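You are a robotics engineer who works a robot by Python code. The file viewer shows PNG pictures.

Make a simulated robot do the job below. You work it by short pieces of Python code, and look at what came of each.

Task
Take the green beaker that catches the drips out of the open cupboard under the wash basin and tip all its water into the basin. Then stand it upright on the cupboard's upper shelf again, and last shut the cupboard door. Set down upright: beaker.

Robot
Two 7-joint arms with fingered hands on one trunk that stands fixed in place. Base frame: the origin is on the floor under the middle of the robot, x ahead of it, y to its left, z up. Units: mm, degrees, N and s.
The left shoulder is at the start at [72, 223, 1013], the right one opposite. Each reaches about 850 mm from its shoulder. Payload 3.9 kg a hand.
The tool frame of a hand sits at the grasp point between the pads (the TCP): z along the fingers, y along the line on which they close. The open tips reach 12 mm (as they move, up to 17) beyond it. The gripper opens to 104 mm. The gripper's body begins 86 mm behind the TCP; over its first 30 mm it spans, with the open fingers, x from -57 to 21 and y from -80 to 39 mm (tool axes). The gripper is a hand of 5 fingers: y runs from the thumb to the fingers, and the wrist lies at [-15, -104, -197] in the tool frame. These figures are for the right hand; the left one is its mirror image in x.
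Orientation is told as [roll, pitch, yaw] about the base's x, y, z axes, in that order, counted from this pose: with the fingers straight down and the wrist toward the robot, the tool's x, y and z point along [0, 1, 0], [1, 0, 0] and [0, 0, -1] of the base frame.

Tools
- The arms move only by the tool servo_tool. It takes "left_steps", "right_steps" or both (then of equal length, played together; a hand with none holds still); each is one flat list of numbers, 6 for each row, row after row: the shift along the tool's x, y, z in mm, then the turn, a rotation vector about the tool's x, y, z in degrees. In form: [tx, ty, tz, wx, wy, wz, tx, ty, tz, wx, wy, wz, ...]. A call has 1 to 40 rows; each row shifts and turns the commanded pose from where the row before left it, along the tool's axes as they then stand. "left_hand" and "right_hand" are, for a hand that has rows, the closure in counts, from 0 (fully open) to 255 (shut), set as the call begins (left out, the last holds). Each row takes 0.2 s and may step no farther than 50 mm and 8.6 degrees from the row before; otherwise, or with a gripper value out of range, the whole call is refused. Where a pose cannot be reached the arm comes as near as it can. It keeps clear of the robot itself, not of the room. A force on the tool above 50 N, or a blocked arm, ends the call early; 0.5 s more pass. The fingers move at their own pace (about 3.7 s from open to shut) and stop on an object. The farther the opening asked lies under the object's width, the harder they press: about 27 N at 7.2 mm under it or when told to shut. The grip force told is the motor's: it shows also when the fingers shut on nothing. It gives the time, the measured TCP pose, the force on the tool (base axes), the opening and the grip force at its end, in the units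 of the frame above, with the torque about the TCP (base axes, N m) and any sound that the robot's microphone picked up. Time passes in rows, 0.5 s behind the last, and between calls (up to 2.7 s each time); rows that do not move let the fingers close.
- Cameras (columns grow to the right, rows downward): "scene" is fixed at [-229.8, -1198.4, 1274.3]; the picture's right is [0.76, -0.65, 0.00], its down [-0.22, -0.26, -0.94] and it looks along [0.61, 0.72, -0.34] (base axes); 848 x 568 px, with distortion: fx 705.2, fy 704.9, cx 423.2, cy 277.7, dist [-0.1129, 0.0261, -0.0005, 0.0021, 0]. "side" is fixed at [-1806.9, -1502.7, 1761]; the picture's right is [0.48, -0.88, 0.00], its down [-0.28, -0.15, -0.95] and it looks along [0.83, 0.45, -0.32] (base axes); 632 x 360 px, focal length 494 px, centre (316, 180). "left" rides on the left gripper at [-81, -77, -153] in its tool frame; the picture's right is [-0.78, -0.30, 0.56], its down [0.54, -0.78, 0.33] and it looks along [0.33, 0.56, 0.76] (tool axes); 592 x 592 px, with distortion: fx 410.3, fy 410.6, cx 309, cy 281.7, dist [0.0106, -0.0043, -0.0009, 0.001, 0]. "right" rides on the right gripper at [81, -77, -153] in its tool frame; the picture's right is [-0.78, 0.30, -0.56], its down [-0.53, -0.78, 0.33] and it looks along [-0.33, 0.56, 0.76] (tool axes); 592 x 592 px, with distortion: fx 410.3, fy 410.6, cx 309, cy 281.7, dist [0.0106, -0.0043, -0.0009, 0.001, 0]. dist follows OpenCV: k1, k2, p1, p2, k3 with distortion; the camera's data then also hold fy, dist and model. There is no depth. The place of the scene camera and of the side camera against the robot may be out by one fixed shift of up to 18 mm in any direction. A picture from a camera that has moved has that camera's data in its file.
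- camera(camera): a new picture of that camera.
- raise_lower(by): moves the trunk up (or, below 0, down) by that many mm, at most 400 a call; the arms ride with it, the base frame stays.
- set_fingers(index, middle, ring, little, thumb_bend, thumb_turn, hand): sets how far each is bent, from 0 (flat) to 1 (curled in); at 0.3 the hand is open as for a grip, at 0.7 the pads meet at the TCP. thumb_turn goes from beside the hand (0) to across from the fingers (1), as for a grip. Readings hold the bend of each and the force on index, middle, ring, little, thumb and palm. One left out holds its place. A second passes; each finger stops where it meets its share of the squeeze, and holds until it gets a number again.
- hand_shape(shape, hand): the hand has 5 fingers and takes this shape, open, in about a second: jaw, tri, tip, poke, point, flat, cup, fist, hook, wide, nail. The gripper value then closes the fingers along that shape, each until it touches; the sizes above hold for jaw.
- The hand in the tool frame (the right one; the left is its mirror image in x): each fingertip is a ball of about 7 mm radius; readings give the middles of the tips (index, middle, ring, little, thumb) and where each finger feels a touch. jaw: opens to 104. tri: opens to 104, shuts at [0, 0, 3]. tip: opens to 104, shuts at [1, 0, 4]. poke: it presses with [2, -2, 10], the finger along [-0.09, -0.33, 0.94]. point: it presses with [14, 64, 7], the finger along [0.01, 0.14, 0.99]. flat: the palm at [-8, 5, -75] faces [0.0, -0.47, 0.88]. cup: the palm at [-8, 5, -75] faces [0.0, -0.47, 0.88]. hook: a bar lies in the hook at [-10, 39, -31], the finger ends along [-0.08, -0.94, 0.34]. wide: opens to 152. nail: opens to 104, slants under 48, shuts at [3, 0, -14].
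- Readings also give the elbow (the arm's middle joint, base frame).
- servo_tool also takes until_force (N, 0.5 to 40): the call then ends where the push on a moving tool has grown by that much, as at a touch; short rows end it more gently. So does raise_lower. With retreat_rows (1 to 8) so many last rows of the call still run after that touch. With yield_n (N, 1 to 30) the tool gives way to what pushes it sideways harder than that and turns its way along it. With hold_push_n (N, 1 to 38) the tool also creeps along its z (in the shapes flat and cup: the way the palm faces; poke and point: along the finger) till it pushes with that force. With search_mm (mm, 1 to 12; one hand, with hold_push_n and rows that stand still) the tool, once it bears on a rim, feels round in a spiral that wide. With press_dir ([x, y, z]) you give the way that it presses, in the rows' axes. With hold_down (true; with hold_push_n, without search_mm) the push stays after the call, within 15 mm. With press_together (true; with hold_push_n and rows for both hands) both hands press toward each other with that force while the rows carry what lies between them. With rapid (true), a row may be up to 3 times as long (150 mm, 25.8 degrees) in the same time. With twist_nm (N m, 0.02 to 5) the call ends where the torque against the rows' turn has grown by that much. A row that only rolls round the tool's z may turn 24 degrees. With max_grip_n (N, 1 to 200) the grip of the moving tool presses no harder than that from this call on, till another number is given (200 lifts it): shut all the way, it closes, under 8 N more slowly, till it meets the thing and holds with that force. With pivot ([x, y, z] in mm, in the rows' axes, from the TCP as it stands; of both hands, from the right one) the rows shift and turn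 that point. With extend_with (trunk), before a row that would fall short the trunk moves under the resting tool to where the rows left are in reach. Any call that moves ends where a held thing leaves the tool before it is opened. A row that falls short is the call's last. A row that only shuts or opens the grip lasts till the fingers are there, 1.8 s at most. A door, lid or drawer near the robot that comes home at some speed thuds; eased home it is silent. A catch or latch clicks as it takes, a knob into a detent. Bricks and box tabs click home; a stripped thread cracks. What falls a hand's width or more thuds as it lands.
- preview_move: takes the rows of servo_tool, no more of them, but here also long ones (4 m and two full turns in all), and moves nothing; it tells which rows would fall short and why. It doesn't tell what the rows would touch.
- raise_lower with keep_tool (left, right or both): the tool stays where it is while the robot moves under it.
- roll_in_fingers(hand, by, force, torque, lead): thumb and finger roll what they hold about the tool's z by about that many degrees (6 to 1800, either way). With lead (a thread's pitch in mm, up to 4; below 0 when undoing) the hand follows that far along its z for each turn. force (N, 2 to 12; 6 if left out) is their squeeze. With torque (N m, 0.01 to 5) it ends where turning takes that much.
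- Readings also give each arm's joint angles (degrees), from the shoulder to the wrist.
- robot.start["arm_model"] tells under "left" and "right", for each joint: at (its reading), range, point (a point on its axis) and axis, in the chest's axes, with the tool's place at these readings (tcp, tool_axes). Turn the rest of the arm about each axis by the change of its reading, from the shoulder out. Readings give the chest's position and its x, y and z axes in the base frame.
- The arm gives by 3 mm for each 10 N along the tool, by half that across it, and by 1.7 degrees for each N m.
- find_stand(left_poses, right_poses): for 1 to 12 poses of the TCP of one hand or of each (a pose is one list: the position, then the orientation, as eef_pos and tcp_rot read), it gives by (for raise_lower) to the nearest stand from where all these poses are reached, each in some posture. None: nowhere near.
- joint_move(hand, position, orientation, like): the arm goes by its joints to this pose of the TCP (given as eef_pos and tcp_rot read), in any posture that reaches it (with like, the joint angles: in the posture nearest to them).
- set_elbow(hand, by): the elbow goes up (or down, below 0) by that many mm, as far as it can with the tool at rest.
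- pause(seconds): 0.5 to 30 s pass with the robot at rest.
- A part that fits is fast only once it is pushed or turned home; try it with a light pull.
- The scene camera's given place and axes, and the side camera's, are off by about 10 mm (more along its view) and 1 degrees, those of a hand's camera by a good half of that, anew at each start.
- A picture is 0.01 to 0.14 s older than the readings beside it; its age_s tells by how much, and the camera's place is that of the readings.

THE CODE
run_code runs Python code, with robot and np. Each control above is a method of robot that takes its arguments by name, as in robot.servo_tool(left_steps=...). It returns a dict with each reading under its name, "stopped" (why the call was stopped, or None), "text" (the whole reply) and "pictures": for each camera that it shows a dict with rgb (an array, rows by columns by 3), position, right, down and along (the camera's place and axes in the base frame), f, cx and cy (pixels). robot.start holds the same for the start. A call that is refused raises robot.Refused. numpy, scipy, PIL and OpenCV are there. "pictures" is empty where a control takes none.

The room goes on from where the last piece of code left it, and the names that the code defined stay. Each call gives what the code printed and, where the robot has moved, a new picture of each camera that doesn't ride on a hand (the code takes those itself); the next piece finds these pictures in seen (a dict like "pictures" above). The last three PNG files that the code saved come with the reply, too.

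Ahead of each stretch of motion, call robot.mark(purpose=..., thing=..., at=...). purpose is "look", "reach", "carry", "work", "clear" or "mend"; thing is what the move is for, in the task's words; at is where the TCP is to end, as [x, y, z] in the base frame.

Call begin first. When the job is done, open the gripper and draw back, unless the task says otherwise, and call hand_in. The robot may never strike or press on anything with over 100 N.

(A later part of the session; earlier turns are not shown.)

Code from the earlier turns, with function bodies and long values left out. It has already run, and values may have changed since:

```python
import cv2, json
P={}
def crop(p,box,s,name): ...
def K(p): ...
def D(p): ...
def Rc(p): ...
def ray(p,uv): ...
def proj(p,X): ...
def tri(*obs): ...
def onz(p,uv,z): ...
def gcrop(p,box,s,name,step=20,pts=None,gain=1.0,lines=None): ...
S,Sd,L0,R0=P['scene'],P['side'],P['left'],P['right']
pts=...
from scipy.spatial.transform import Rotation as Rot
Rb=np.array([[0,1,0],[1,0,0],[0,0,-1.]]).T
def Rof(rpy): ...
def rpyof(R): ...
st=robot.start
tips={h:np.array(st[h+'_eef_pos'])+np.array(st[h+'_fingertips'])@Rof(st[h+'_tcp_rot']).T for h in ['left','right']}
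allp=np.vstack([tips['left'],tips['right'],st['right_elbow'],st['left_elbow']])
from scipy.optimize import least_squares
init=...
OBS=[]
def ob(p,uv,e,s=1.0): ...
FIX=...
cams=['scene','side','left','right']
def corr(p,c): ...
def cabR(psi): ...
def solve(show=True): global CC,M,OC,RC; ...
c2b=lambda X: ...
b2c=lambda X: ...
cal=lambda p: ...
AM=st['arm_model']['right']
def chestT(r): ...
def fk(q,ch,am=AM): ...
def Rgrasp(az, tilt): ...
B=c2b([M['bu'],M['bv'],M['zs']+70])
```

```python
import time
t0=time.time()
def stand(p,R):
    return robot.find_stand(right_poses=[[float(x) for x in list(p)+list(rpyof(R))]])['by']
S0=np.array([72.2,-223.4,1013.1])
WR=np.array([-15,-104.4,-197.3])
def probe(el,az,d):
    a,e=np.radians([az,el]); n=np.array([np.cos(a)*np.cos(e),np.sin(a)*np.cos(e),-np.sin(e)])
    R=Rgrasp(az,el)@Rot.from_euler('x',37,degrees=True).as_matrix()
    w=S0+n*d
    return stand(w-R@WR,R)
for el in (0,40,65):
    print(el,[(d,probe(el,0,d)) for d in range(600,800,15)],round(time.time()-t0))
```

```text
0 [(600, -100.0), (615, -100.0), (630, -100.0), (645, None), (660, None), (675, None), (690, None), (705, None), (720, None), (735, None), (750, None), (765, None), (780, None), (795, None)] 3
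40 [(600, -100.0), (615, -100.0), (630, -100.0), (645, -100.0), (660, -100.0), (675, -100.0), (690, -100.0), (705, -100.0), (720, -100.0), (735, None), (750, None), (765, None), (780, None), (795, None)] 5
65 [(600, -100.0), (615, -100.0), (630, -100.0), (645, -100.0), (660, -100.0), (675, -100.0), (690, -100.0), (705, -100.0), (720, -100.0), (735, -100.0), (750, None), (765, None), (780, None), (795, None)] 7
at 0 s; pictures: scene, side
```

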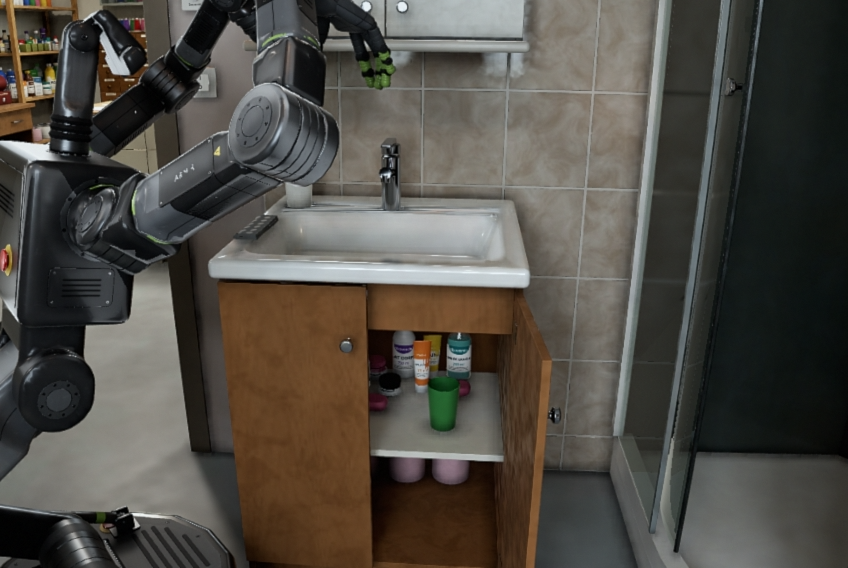

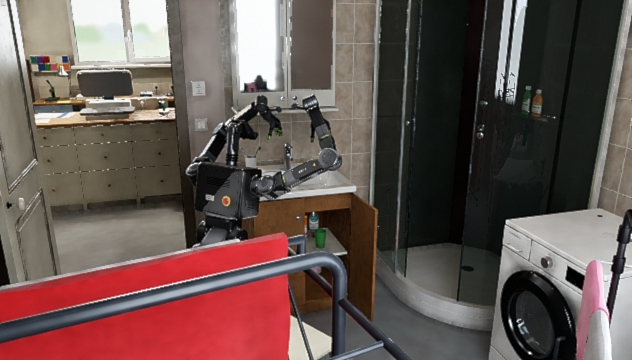

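```python
print([(d,probe(0,0,d)) for d in range(540,650,10)])
print([(d,probe(40,0,d)) for d in range(540,650,10)])
def pose(r,h='right'): return np.array(r[h+'_eef_pos'],float),Rof(r[h+'_tcp_rot'])
def rel(a,b):
    return list(a[1].T@(b[0]-a[0]))+list(Rot.from_matrix(a[1].T@b[1]).as_rotvec(degrees=True))
cur=pose(st)
for az,tilt in((55,10),(55,20),(65,20),(65,30)):
    R=Rgrasp(az,tilt);p=B+R[:,2]*12
    r=robot.preview_move(right_steps=[float(x) for x in rel(cur,(p,R))])
    print(az,tilt,{k:v for k,v in r.items() if k!='pictures'})
```

```text
[(540, -100.0), (550, -100.0), (560, -100.0), (570, -100.0), (580, -100.0), (590, -100.0), (600, -100.0), (610, -100.0), (620, -100.0), (630, -100.0), (640, -100.0)]
[(540, -100.0), (550, -100.0), (560, -100.0), (570, -100.0), (580, -100.0), (590, -100.0), (600, -100.0), (610, -100.0), (620, -100.0), (630, -100.0), (640, -100.0)]
55 10 {'stopped': None, 'text': 'right hand would fall short: row 1 (row 1: the arm is stretched; short by 116.0 mm and 12.0 degrees; the last pose is in reach with the trunk moved by -100.0 mm; with extend_with the robot looks for a place from which the rows are in reach)\nright fingertips at the last pose, as now bent (base frame): [[846.0, -141.0, 457.0], [846.0, -143.0, 440.0], [842.0, -149.0, 424.0], [828.0, -165.0, 412.0], [749.0, -75.0, 451.0]]', 'right hand would fall short': 'row 1 (row 1: the arm is stretched; short by 116.0 mm and 12.0 degrees; the last pose is in reach with the trunk moved by -100.0 mm; with extend_with the robot looks for a place from which the rows are in reach)', 'right fingertips at the last pose, as now bent (base frame)': [[846.0, -141.0, 457.0], [846.0, -143.0, 440.0], [842.0, -149.0, 424.0], [828.0, -165.0, 412.0], [749.0, -75.0, 451.0]]}
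55 20 {'stopped': None, 'text': 'right hand would fall short: row 1 (row 1: the arm is stretched; short by 102.0 mm and 9.0 degrees; the last pose is in reach with the trunk moved by -100.0 mm; with extend_with the robot looks for a place from which the rows are in reach)\nright fingertips at the last pose, as now bent (base frame): [[846.0, -140.0, 454.0], [844.0, -145.0, 438.0], [839.0, -153.0, 423.0], [824.0, -171.0, 416.0], [749.0, -76.0, 449.0]]', 'right hand would fall short': 'row 1 (row 1: the arm is stretched; short by 102.0 mm and 9.0 degrees; the last pose is in reach with the trunk moved by -100.0 mm; with extend_with the robot looks for a place from which the rows are in reach)', 'right fingertips at the last pose, as now bent (base frame)': [[846.0, -140.0, 454.0], [844.0, -145.0, 438.0], [839.0, -153.0, 423.0], [824.0, -171.0, 416.0], [749.0, -76.0, 449.0]]}
65 20 {'stopped': None, 'text': 'right hand would fall short: row 1 (row 1: the arm is stretched; short by 115.0 mm and 9.0 degrees; the last pose is in reach with the trunk moved by -100.0 mm; with extend_with the robot looks for a place from which the rows are in reach)\nright fingertips at the last pose, as now bent (base frame): [[849.0, -130.0, 454.0], [848.0, -135.0, 438.0], [844.0, -144.0, 423.0], [832.0, -164.0, 416.0], [741.0, -83.0, 449.0]]', 'right hand would fall short': 'row 1 (row 1: the arm is stretched; short by 115.0 mm and 9.0 degrees; the last pose is in reach with the trunk moved by -100.0 mm; with extend_with the robot looks for a place from which the rows are in reach)', 'right fingertips at the last pose, as now bent (base frame)': [[849.0, -130.0, 454.0], [848.0, -135.0, 438.0], [844.0, -144.0, 423.0], [832.0, -164.0, 416.0], [741.0, -83.0, 449.0]]}
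65 30 {'stopped': None, 'text': 'right hand would fall short: row 1 (row 1: the arm is stretched; short by 103.0 mm and 7.0 degrees; the last pose is in reach with the trunk moved by -100.0 mm; with extend_with the robot looks for a place from which the rows are in reach)\nright fingertips at the last pose, as now bent (base frame): [[849.0, -130.0, 451.0], [846.0, -138.0, 436.0], [841.0, -149.0, 423.0], [829.0, -169.0, 420.0], [741.0, -84.0, 446.0]]', 'right hand would fall short': 'row 1 (row 1: the arm is stretched; short by 103.0 mm and 7.0 degrees; the last pose is in reach with the trunk moved by -100.0 mm; with extend_with the robot looks for a place from which the rows are in reach)', 'right fingertips at the last pose, as now bent (base frame)': [[849.0, -130.0, 451.0], [846.0, -138.0, 436.0], [841.0, -149.0, 423.0], [829.0, -169.0, 420.0], [741.0, -84.0, 446.0]]}
at 0 s; pictures: scene, side
```

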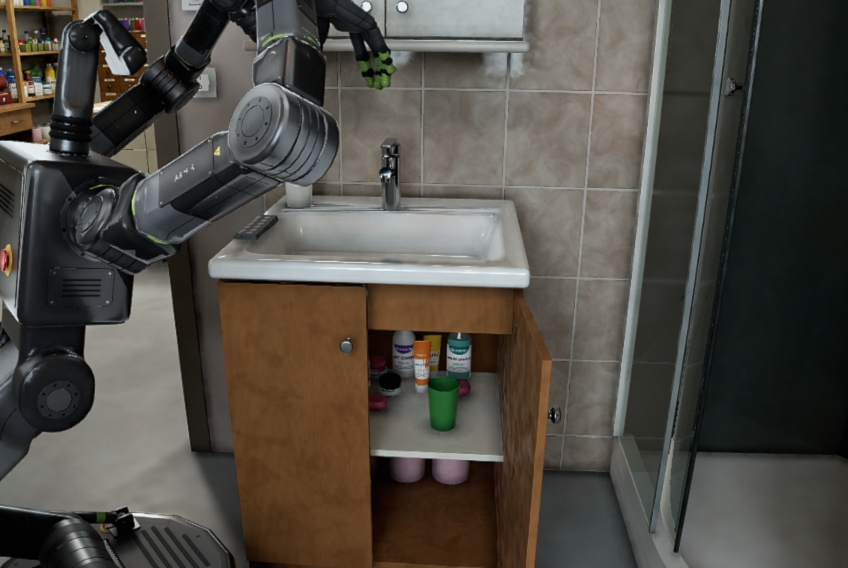

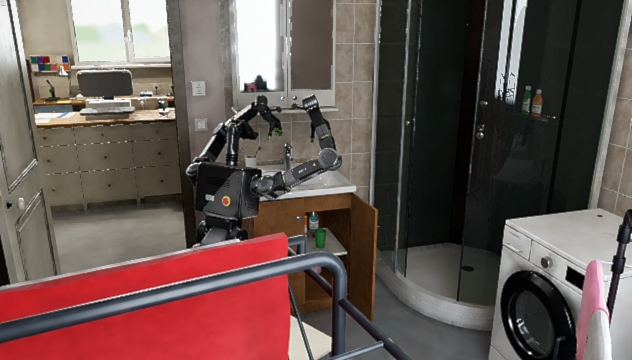

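```python
def show(r,h='right',full=False):
    print('t',r['time_s'],'stopped',r['stopped'])
    for k in ['eef_pos','tcp_rot','force','torque','gripper_width','grip_force','finger forces','joint angles','elbow']: print(' ',k,r.get(h+'_'+k))
    print('  cab tcp',b2c(r[h+'_eef_pos']).round(1),'cab elbow',b2c(r[h+'_elbow']).round(1))
    for k in r:
        if k not in st and k!='pictures': print('  +',k,r[k])
    print('  chest',r.get('chest position'),r.get('chest axes'),r.get('trunk travel left (down, up)'))
robot.mark(purpose='reach',thing='green beaker',at=[float(x) for x in B.round()])
r=robot.raise_lower(by=-100); last=r
show(r);show(r,'left')
```

```text
t 1.9 stopped None
  eef_pos [430.5, -320.6, 1053.6]
  tcp_rot [0.3, 6.3, 0.0]
  force [0.2, -0.3, -0.1]
  torque [0.01, 0.01, 0.0]
  gripper_width 103.8
  grip_force 0.1
  finger forces [0.0, 0.0, 0.1, 0.0, 0.0, 0.0]
  joint angles [169.6, 60.1, -83.7, 96.4, -73.5, 115.3, -139.1]
  elbow [228.6, -499.5, 1039.4]
  cab tcp [  37.6 -227.2 1053.6] cab elbow [  20.7 -496.4 1039.4]
  + the right hand was carried 47.0 mm aside 
  chest [92.5, -2.1, 901.4] [[0.9096, 0.0005, -0.4154], [0.0001, 1.0, 0.0014], [0.4154, -0.0013, 0.9096]] [-42.0, 349.0]
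t 1.9 stopped None
  eef_pos [493.7, 11.4, 1059.7]
  tcp_rot [0.2, 0.0, 0.1]
  force [0.1, -1.1, -0.1]
  torque [0.01, 0.04, 0.01]
  gripper_width 103.5
  grip_force 0.0
  finger forces [0.1, 0.1, 0.1, 0.0, 0.0, 0.0]
  joint angles [151.9, 13.1, -64.4, 84.5, 87.6, -115.7, 70.9]
  elbow [378.3, 279.5, 1090.1]
  cab tcp [-151.8   52.8 1059.7] cab elbow [-422.7  161.4 1090.1]
  + the right hand was carried 47.0 mm aside 
  chest [92.5, -2.1, 901.4] [[0.9096, 0.0005, -0.4154], [0.0001, 1.0, 0.0014], [0.4154, -0.0013, 0.9096]] [-42.0, 349.0]
at 2 s; pictures: scene, side
```

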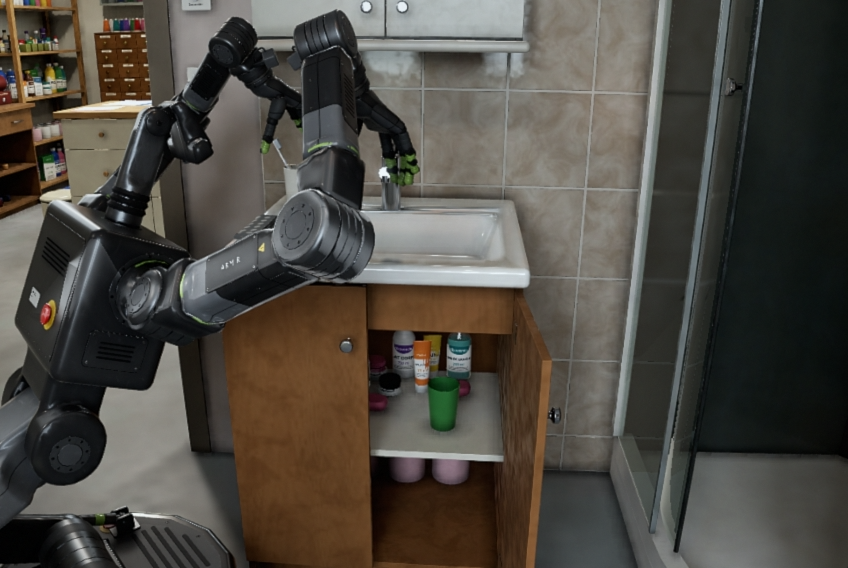

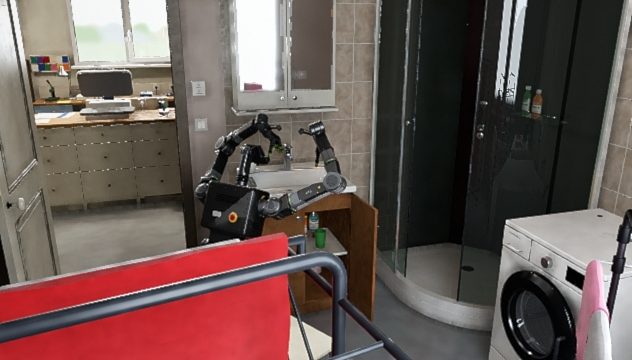

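```python
def pic(c):
    p=robot.camera(camera=c)['pictures'][c];p['name']=c;return p
R1=pic('right');L1=pic('left');S1=pic('scene');Sd1=pic('side'); r1=last
def tipsof(r,h='right'): return np.array(r[h+'_eef_pos'])+np.array(r[h+'_fingertips'])@Rof(r[h+'_tcp_rot']).T
def cablines():
    m=M;L=[]
    def seg(*a):
        for i in range(len(a)-1): L.append(c2b(np.linspace(a[i],a[i+1],12)))
    seg((0,m['vs'],m['zs']),(m['Wi'],m['vs'],m['zs']),(m['Wi'],m['vb'],m['zs']),(0,m['vb'],m['zs']))
    seg((0,0,m['za']),(m['Wi'],0,m['za']),(m['Wi'],0,100))
    seg((-1.5,-m['t'],m['zb']),(-1.5,-m['t'],m['zt']))
    seg((-m['bW'],m['bVb'],m['bZ']),(-m['bW'],m['bV'],m['bZ']),(m['bW'],m['bV'],m['bZ']),(m['bW'],m['bVb'],m['bZ']),(-m['bW'],m['bVb'],m['bZ']))
    seg((m['du2'],m['dv2'],m['zb']),(m['du2'],m['dv2'],m['zt']))
    return L
def plines(p,L):
    q=cal(p);out=[]
    for l in L:
        Xc=(l-q['position'])@Rc(q); ok=(Xc[:,2]>20)&(np.hypot(Xc[:,0],Xc[:,1])<1.3*Xc[:,2])
        if ok.sum()>1: out.append(proj(q,l[ok]))
    return out
gcrop(R1,(0,0,592,592),2,'a.png',lines=plines(R1,cablines()),gain=1.3)
gcrop(L1,(0,0,592,592),2,'b.png',lines=plines(L1,cablines()),gain=1.1)
gcrop(S1,(240,110,440,220),6,'c.png',step=10,pts=proj(cal(S1),np.vstack([tipsof(r1),tipsof(r1,'left')])),gain=1.3)
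LIM=np.array(AM['range'])
def swivel(pts):
    s,e,w=pts[1],pts[3],pts[5];n=(w-s)/np.linalg.norm(w-s)
    dn=np.array([0,0,-1.]);dn-=n*(dn@n);dn/=np.linalg.norm(dn);o=np.cross(dn,n)
    return np.degrees(np.arctan2((e-s)@o,(e-s)@dn))  # 0 = elbow down, +90 = out to the right
def ik(T,q0,ch,sw=None,w0=1e-3):
    def f(q):
        p,R,pts,_=fk(q,ch)
        r=list(p-T[0])+list(3*Rot.from_matrix(R.T@T[1]).as_rotvec(degrees=True))+list(w0*(q-q0))
        if sw is not None: r.append(.3*(swivel(pts)-sw))
        return r
    q0=np.array(q0,float)
    s=least_squares(f,np.clip(q0,LIM[:,0]+.01,LIM[:,1]-.01),bounds=(LIM[:,0],LIM[:,1]),max_nfev=60)
    return s.x,np.linalg.norm(s.fun[:6])
ch=chestT(last); q=np.array(last['right_joint angles'])
print(fk(q,ch)[0],swivel(fk(q,ch)[2]))
for az,tilt in((55,20),(55,25),(60,20),(60,25),(65,25),(65,30)):
  for sw in (30,90):
    R=Rgrasp(az,tilt);p=B+R[:,2]*12
    for q0 in([70,10,-60,30,-70,40,-100],[70,10,-60,30,70,-40,0],[70,10,-60,30,70,40,0]):
        qq,e=ik((p,R),q0,ch,sw); print(az,tilt,sw,qq.round(),round(e,1),b2c(fk(qq,ch)[2][3]).round())
```

```text
[ 429.29128669 -319.88079798 1055.46342293] 63.60816807050825
55 20 30 [  61.    9.  -36.   37. -164.   -7.  -89.] 0.7 [ -71. -255.  634.]
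55 20 30 [ 60.   8. -30.  37.  -8.   7. 109.] 0.0 [ -78. -252.  631.]
55 20 30 [ 60.   8. -30.  37.  -8.   7. 109.] 0.0 [ -78. -252.  631.]
55 20 90 [  76.   16.  -91.   37.  -80.  -23. -123.] 0.0 [ -18. -248.  685.]
55 20 90 [ 76.  16. -91.  37. 100.  23.  57.] 0.0 [ -18. -248.  685.]
55 20 90 [ 76.  16. -91.  37. 100.  23.  57.] 0.0 [ -18. -248.  685.]
55 25 30 [  59.    8.  -30.   42. -102.    2. -160.] 0.0 [ -76. -258.  629.]
55 25 30 [ 59.   8. -30.  42.  78.  -2.  21.] 0.0 [ -76. -258.  629.]
55 25 30 [ 59.   8. -30.  42.  78.  -2.  21.] 0.0 [ -76. -258.  629.]
55 25 90 [  77.   18.  -91.   42.  -63.  -19. -142.] 0.0 [  -9. -253.  693.]
55 25 90 [ 77.  18. -92.  42. 117.  19.  38.] 0.0 [  -9. -253.  693.]
55 25 90 [ 77.  18. -92.  42. 117.  19.  38.] 0.0 [  -9. -253.  693.]
60 20 30 [  65.   12.  -49.   33. -164.  -12.  -78.] 2.0 [ -51. -253.  650.]
60 20 30 [ 62.   8. -29.  32. 148. -14. -49.] 0.0 [ -70. -245.  640.]
60 20 30 [ 62.   8. -29.  32. -32.  14. 131.] 0.0 [ -70. -245.  640.]
60 20 90 [  76.   15.  -90.   32. -104.  -21. -101.] 0.0 [ -20. -244.  685.]
60 20 90 [ 76.  15. -90.  32.  76.  21.  79.] 0.0 [ -20. -244.  685.]
60 20 90 [ 76.  15. -90.  32.  76.  21.  79.] 0.0 [ -20. -244.  685.]
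60 25 30 [  65.   14.  -49.   39. -164.   -4.  -81.] 2.4 [ -47. -262.  649.]
60 25 30 [ 61.   9. -29.  38. 115.  -9. -19.] 0.0 [ -70. -253.  636.]
60 25 30 [ 61.   9. -29.  38. 115.  -9. -19.] 0.0 [ -70. -253.  636.]
60 25 90 [  77.   18.  -90.   38.  -89.  -16. -119.] 0.0 [ -10. -251.  693.]
60 25 90 [ 77.  18. -90.  38.  91.  16.  61.] 0.0 [ -10. -251.  693.]
60 25 90 [ 77.  18. -90.  38.  91.  16.  61.] 0.0 [ -10. -251.  693.]
65 25 30 [  70.   15.  -62.   34. -164.  -11.  -71.] 3.4 [ -31. -255.  667.]
65 25 30 [ 64.   8. -28.  32. 121. -17. -27.] 0.0 [ -62. -244.  646.]
65 25 30 [ 64.   8. -28.  32. -59.  17. 153.] 0.0 [ -62. -244.  646.]
65 25 90 [  77.   16.  -89.   32. -123.  -16.  -88.] 0.0 [ -13. -244.  693.]
65 25 90 [ 69.  14. -55.  33. 164. -12. -46.] 3.1 [ -35. -253.  664.]
65 25 90 [ 77.  16. -89.  32.  57.  16.  92.] 0.0 [ -13. -244.  693.]
65 30 30 [  63.   10.  -30.   39.  -95.   14. -172.] 3.1 [ -61. -254.  642.]
65 30 30 [ 63.   9. -28.  37.  92. -14.  -1.] 0.0 [ -62. -250.  643.]
65 30 30 [ 63.   9. -28.  37.  92. -14.  -1.] 0.0 [ -62. -250.  643.]
65 30 90 [  79.   18.  -90.   37. -110.  -10. -103.] 0.0 [  -4. -250.  701.]
65 30 90 [ 79.  18. -90.  37.  70.  10.  77.] 0.0 [  -4. -250.  701.]
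65 30 90 [ 79.  18. -90.  37.  70.  10.  77.] 0.0 [  -4. -250.  701.]
at 2 s; pictures: a.png, b.png, c.png
```

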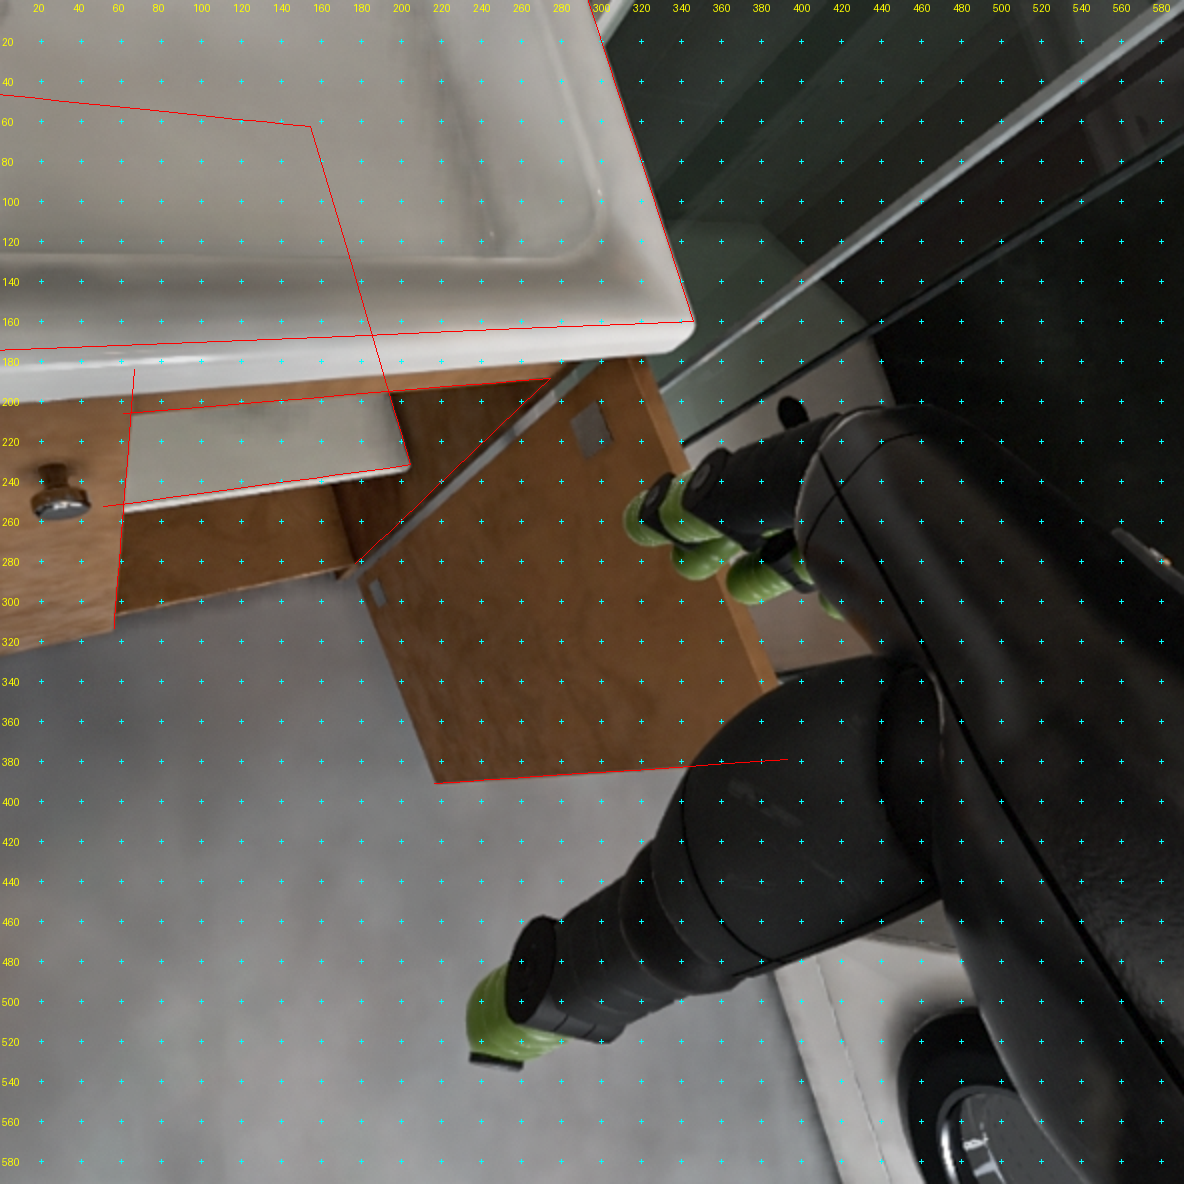

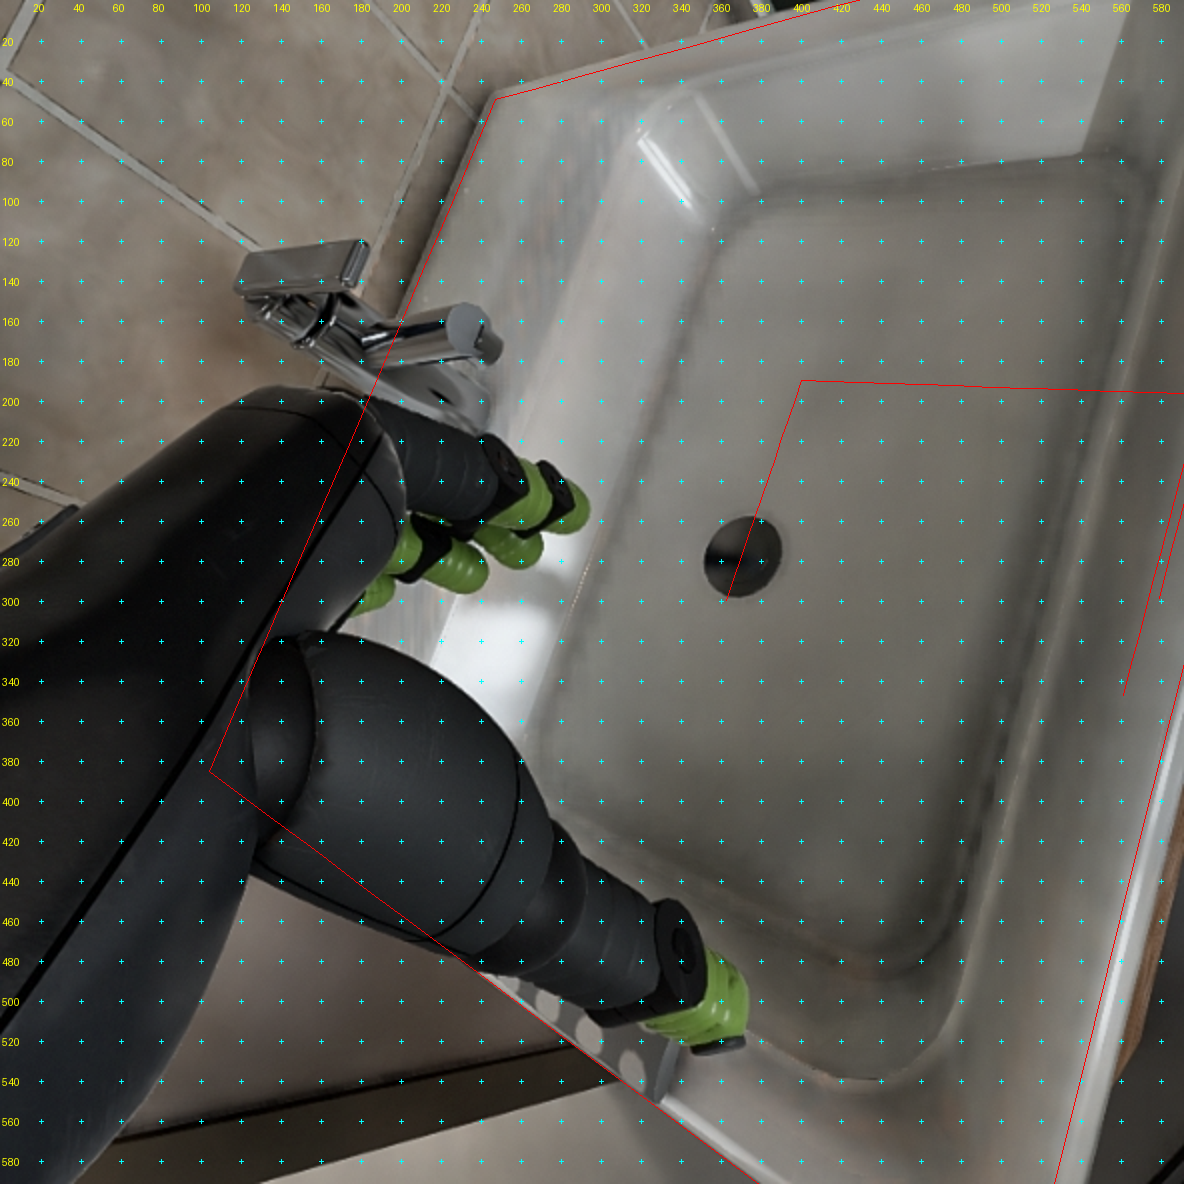

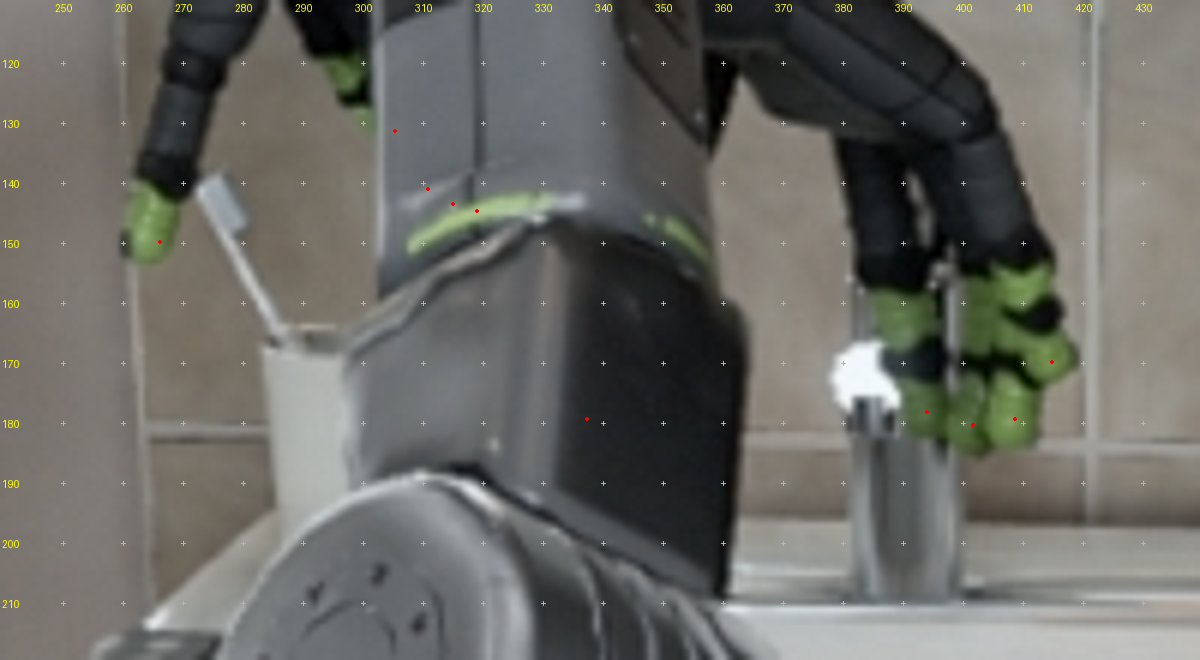

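```python
from scipy.interpolate import CubicSpline, PchipInterpolator
from scipy.spatial.transform import RotationSpline, Slerp
ob(R1,(204,231.5),('Wi','vs','zs'));ob(R1,(61,252),((0,),'vs','zs'));ob(R1,(56,315),('-1.5','-t','zb'));ob(R1,(216.5,391),('du2','dv2','zb'));ob(R1,(31,254),('ku','kv','kz'));ob(R1,(64,205.5),((0,),'va','za'))
ob(L1,(370.7,277.5),('dru','drv','drz'));ob(L1,(221.5,42),('g1u','wv','g1z'),1.5);ob(L1,(234,163),('tu','tv','tz'),2)
FIX+=[(S,(264.5,150),tipsof(r1,'left')[4],1),(S,(408.3,180),tipsof(r1)[2],1),(S,(414.7,169.5),tipsof(r1)[3],1)]
init.pop('zf'); init.update({k:M[k] for k in M if k in init})
solve()
def jac(q,ch):
    p,R,pts,ax=fk(q,ch)
    return p,R,np.vstack([np.cross(ax,p-pts).T/300,ax.T])
def track(q,ch,poses,sub=4):
    q=np.array(q,float);out=[]
    for T in poses:
        for it in range(25):
            p,R,J=jac(q,ch)
            e=np.r_[(T[0]-p)/300,Rot.from_matrix(T[1]@R.T).as_rotvec()]
            if np.linalg.norm(e)<1e-3: break
            free=np.ones(7)
            for k in range(3):
                Jf=J*free; dq=np.degrees(Jf.T@np.linalg.solve(Jf@Jf.T+1e-3*np.eye(6),e))
                bad=((q+dq*.01<LIM[:,0])|(q+dq*.01>LIM[:,1]))&(free>0)
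                if not bad.any(): break
                free[bad]=0
            dq*=min(1,4/abs(dq).max()); q=np.clip(q+dq,LIM[:,0],LIM[:,1])
        out.append((q.copy(),np.linalg.norm(e)*300))
    return out
def rows_of(cur,poses):
    o=[]
    for T in poses: o+=rel(cur,T);cur=T
    return [float(x) for x in o]
def dense(W,n=6):
    o=[]
    for a,b in zip(W[:-1],W[1:]):
        s=Slerp([0,1],Rot.from_matrix([a[1],b[1]]))
        for t in np.linspace(0,1,n+1)[1:]: o.append((a[0]+(b[0]-a[0])*t,s(t).as_matrix()))
    return o
def gp(c,az,tilt,dz=12):
    R=Rgrasp(az,tilt);return c2b(c)+R[:,2]*dz,R
cur=pose(last)
for tilt in (20,28):
    s=Slerp([0,1],Rot.from_matrix([cur[1],Rgrasp(58,tilt)]))
    W=[cur,(c2b([110,-190,850]),s(.45).as_matrix()),(c2b([160,-130,650]),s(.85).as_matrix()),gp([180,-50,520],58,tilt),gp([176,60,465],58,tilt),gp([151,167,451],58,tilt),gp([170,40,490],58,tilt),gp([170,-100,600],58,tilt),gp([160,-120,780],58,tilt),gp([150,-100,950],58,tilt),gp([110,150,950],58,tilt)]
    tr=track(q,ch,dense(W))
    for i in range(2,len(tr),3): 
        f=fk(tr[i][0],ch);print(tr[i][0].round(),round(tr[i][1],1),'sw',round(swivel(f[2])),'elb',b2c(f[2][3]).round(),'tcp',b2c(f[0]).round())
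    for sgn,ax in((1,58),(-1,25)):
        c=c2b([110,150,950]);W2=list(W)
        for a in (30,60,90,120):
            Q=Rot.from_rotvec(sgn*a*np.array([np.cos(np.radians(ax)),np.sin(np.radians(ax)),0]),degrees=True).as_matrix()
            W2.append((c+Q@(W[-1][0]-c),Q@W[-1][1]))
        t2=track(tr[-1][0],ch,dense(W2[len(W)-1:]));print(sgn,t2[-1][0].round(),t2[-1][1])
        print(robot.preview_move(right_steps=rows_of(cur,W2[1:]))['text'].split('\n')[0])
```

```text
{'scene': array([ 0.78,  3.63,  7.95,  0.41,  0.97, -0.26]), 'side': array([ 0.06, -3.31,  4.55,  0.85,  0.02, -0.08]), 'left': array([ 4.34,  0.28,  5.53, -0.3 ,  0.31,  0.19]), 'right': array([ 2.84, -1.3 ,  1.51, -0.38,  0.04,  0.05])}
x0 564.4(2.3), y0 -133.6(2.5), psi 45.1(0.3), t 18.1(1.3), W 301.4(2.5), Wi 290.7(2.2), zb 94.9(6.4), zt 795.1(2.3), vs 42.4(2.2), zs 383.6(5.2), va 0.0(0.9), za 698.4(3.2), vb 451.1(8.1), du 329.8(2.7), dv -317.5(3.3), du2 314.3(2.4), dv2 -318.7(3.1), ku -39.5(1.3), kv -45.4(2.0), kz 679.1(3.6), bu 150.5(2.2), bv 166.3(5.9), bzt 493.2(5.6), bW 312.9(3.6), bV -29.5(5.4), bZ 843.0(4.2), bVb 558.4(13.2), tu 1.4(4.1), tv 278.8(10.5), tz 969.0(6.3), dru -29.8(5.5), drv 227.8(21.4), drz 737.5(28.2), wv 564.1(13.3), g1u 290.2(4.2), g1z 883.6(4.3), g2z 1134.0(3.2), g2u 70.1(3.3), k2u 354.0(3.5), k2v -284.1(7.2)
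rms 0.4495802672275147 []
[ 155.   79.  -83.  112.  -78.   95. -130.] 0.0 sw 63 elb [  22. -553.  943.] tcp [  74. -208.  952.]
[ 143.   94.  -92.  121.  -85.   66. -127.] 0.2 sw 73 elb [ -15. -606.  884.] tcp [ 110. -190.  850.]
[ 132.   97. -108.  121.  -95.   33. -119.] 0.0 sw 89 elb [ -29. -618.  873.] tcp [ 135. -160.  750.]
[  65.   87.  -66.  110. -164.    3.  -47.] 10.6 sw 105 elb [   4. -583.  865.] tcp [ 163. -130.  654.]
[  35.   66.  -35.   99. -164.    4.  -60.] 0.3 sw 87 elb [  -8. -550.  748.] tcp [169. -84. 583.]
[  39.   49.  -36.   83. -164.   -3.  -68.] 0.3 sw 73 elb [ -26. -493.  674.] tcp [177. -39. 516.]
[  46.   40.  -41.   73. -164.   -3.  -72.] 0.0 sw 66 elb [ -27. -437.  650.] tcp [175.  16. 488.]
[  53.   30.  -44.   59. -164.   -6.  -75.] 0.1 sw 59 elb [ -32. -373.  638.] tcp [173.  71. 461.]
[  58.   21.  -45.   49. -164.   -7.  -79.] 0.0 sw 52 elb [ -42. -319.  635.] tcp [161. 124. 454.]
[  64.   11.  -46.   34. -164.  -11.  -81.] 0.2 sw 47 elb [ -56. -254.  646.] tcp [148. 178. 447.]
[  55.   24.  -43.   56. -163.   -3.  -80.] 0.2 sw 52 elb [ -41. -339.  632.] tcp [158. 115. 466.]
[  49.   35.  -41.   70. -160.   -1.  -78.] 0.0 sw 60 elb [ -31. -407.  641.] tcp [167.  51. 486.]
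[  40.   49.  -35.   88. -157.    4.  -75.] 0.3 sw 69 elb [ -25. -488.  673.] tcp [167. -19. 541.]
[  27.   62.  -24.  101. -154.    3.  -70.] 0.1 sw 81 elb [ -26. -558.  728.] tcp [167. -89. 596.]
[  22.   74.  -14.  112. -149.   10.  -64.] 0.0 sw 86 elb [ -14. -583.  788.] tcp [162. -99. 686.]
[  -4.   85.   21.  119. -135.   14.  -64.] 0.1 sw 91 elb [ -11. -599.  859.] tcp [ 157. -109.  776.]
[  -4.   88.   35.  121. -114.   25.  -75.] 0.1 sw 85 elb [  -4. -593.  881.] tcp [152. -99. 861.]
[   2.   96.   41.  118. -101.   32.  -78.] 0.0 sw 84 elb [   5. -580.  924.] tcp [147. -89. 946.]
[ -17.  121.   51.  111. -129.   26.  -37.] 0.0 sw 106 elb [  39. -474. 1013.] tcp [127.  36. 946.]
[ -30.  142.   60.   96. -135.   29.  -24.] 0.0 sw 114 elb [  46. -349. 1034.] tcp [107. 161. 946.]
1 [-53. 147.  89.  50. -21.  78. -43.] 33.04051798036985
right hand would fall short: row 2, 13, 14 (row 2: joint 5 at its end (1 is at the shoulder); short by 18.0 mm and 3.0 degrees; another posture of the arm reaches the last pose; with extend_with the robot looks for a place from which the rows are in reach)
-1 [ -66.  141.  109.  101. -164.   46. -153.] 53.61680917099403
right hand would fall short: row 2, 13, 14 (row 2: joint 5 at its end (1 is at the shoulder); short by 18.0 mm and 3.0 degrees; another posture of the arm reaches the last pose; with extend_with the robot looks for a place from which the rows are in reach)
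[ 155.   77.  -83.  112.  -79.   96. -130.] 0.0 sw 64 elb [  24. -549.  947.] tcp [  74. -208.  952.]
[ 143.   92.  -92.  121.  -87.   69. -126.] 0.1 sw 73 elb [  -8. -598.  890.] tcp [ 110. -190.  850.]
[ 132.   95. -106.  122. -100.   39. -116.] 0.0 sw 88 elb [ -22. -611.  877.] tcp [ 135. -160.  750.]
[ 116.   87. -117.  113. -158.    9.  -55.] 0.1 sw 106 elb [   8. -579.  878.] tcp [ 160. -130.  650.]
[  46.   71.  -47.  102. -164.   11.  -58.] 0.0 sw 92 elb [  10. -547.  777.] tcp [169. -85. 582.]
[  43.   53.  -41.   87. -164.    7.  -68.] 0.2 sw 77 elb [ -11. -496.  693.] tcp [177. -40. 514.]
[  49.   43.  -44.   77. -164.    7.  -73.] 0.0 sw 68 elb [ -14. -441.  664.] tcp [176.  15. 487.]
[  55.   32.  -47.   64. -164.    4.  -77.] 0.0 sw 61 elb [ -21. -379.  647.] tcp [174.  70. 459.]
[  58.   23.  -46.   55. -164.    4.  -81.] 0.0 sw 53 elb [ -34. -326.  640.] tcp [161. 124. 452.]
[  64.   13.  -46.   42. -164.    1.  -85.] 0.1 sw 46 elb [ -50. -264.  646.] tcp [149. 177. 445.]
[  56.   26.  -44.   61. -162.    8.  -84.] 0.1 sw 52 elb [ -34. -343.  637.] tcp [158. 114. 465.]
[  50.   37.  -43.   74. -160.    9.  -81.] 0.0 sw 61 elb [ -22. -411.  649.] tcp [168.  50. 484.]
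[  42.   51.  -37.   92. -156.   13.  -78.] 0.2 sw 71 elb [ -14. -490.  686.] tcp [168. -20. 539.]
[  31.   66.  -28.  104. -153.   12.  -71.] 0.0 sw 84 elb [ -13. -558.  749.] tcp [168. -90. 594.]
[  32.   79.  -23.  114. -146.   17.  -66.] 0.0 sw 90 elb [  -1. -580.  818.] tcp [ 163. -100.  684.]
[  36.   93.  -20.  120. -131.   18.  -65.] 0.2 sw 97 elb [  -3. -592.  899.] tcp [ 157. -110.  774.]
[  46.   83.   -6.  120. -109.   41.  -86.] 0.1 sw 76 elb [   7. -578.  852.] tcp [ 153. -100.  859.]
[  76.   71.  -15.  116. -106.   65.  -89.] 0.1 sw 56 elb [  42. -519.  830.] tcp [148. -90. 944.]
[  92.   47.  -31.  109. -126.   73.  -82.] 0.0 sw 50 elb [  74. -384.  815.] tcp [128.  35. 944.]
[ 100.   28.  -41.   93. -139.   72.  -80.] 0.0 sw 50 elb [  60. -270.  828.] tcp [108. 160. 944.]
1 [123.   9. -16.   5. -91. 109. -55.] 11.923627797415245
right hand would fall short: row 14 (row 14: the arm is stretched; short by 3.0 mm and 21.0 degrees; no clear posture reaches the last pose from here; it does with the tool turned by [27.0, 0.0, -13.0] degrees about the base axes; with extend_with the robot looks for a place from which the rows are in reach)
-1 [ 165.    6. -147.  101. -164.   65.  -79.] 52.93729387514311
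right hand would fall short: row 13, 14 (row 13: joint 2, 5 at its end (1 is at the shoulder); short by 2.0 mm and 16.0 degrees; another posture of the arm reaches the last pose; with extend_with the robot looks for a place from which the rows are in reach)
at 2 s; pictures: scene, side
```

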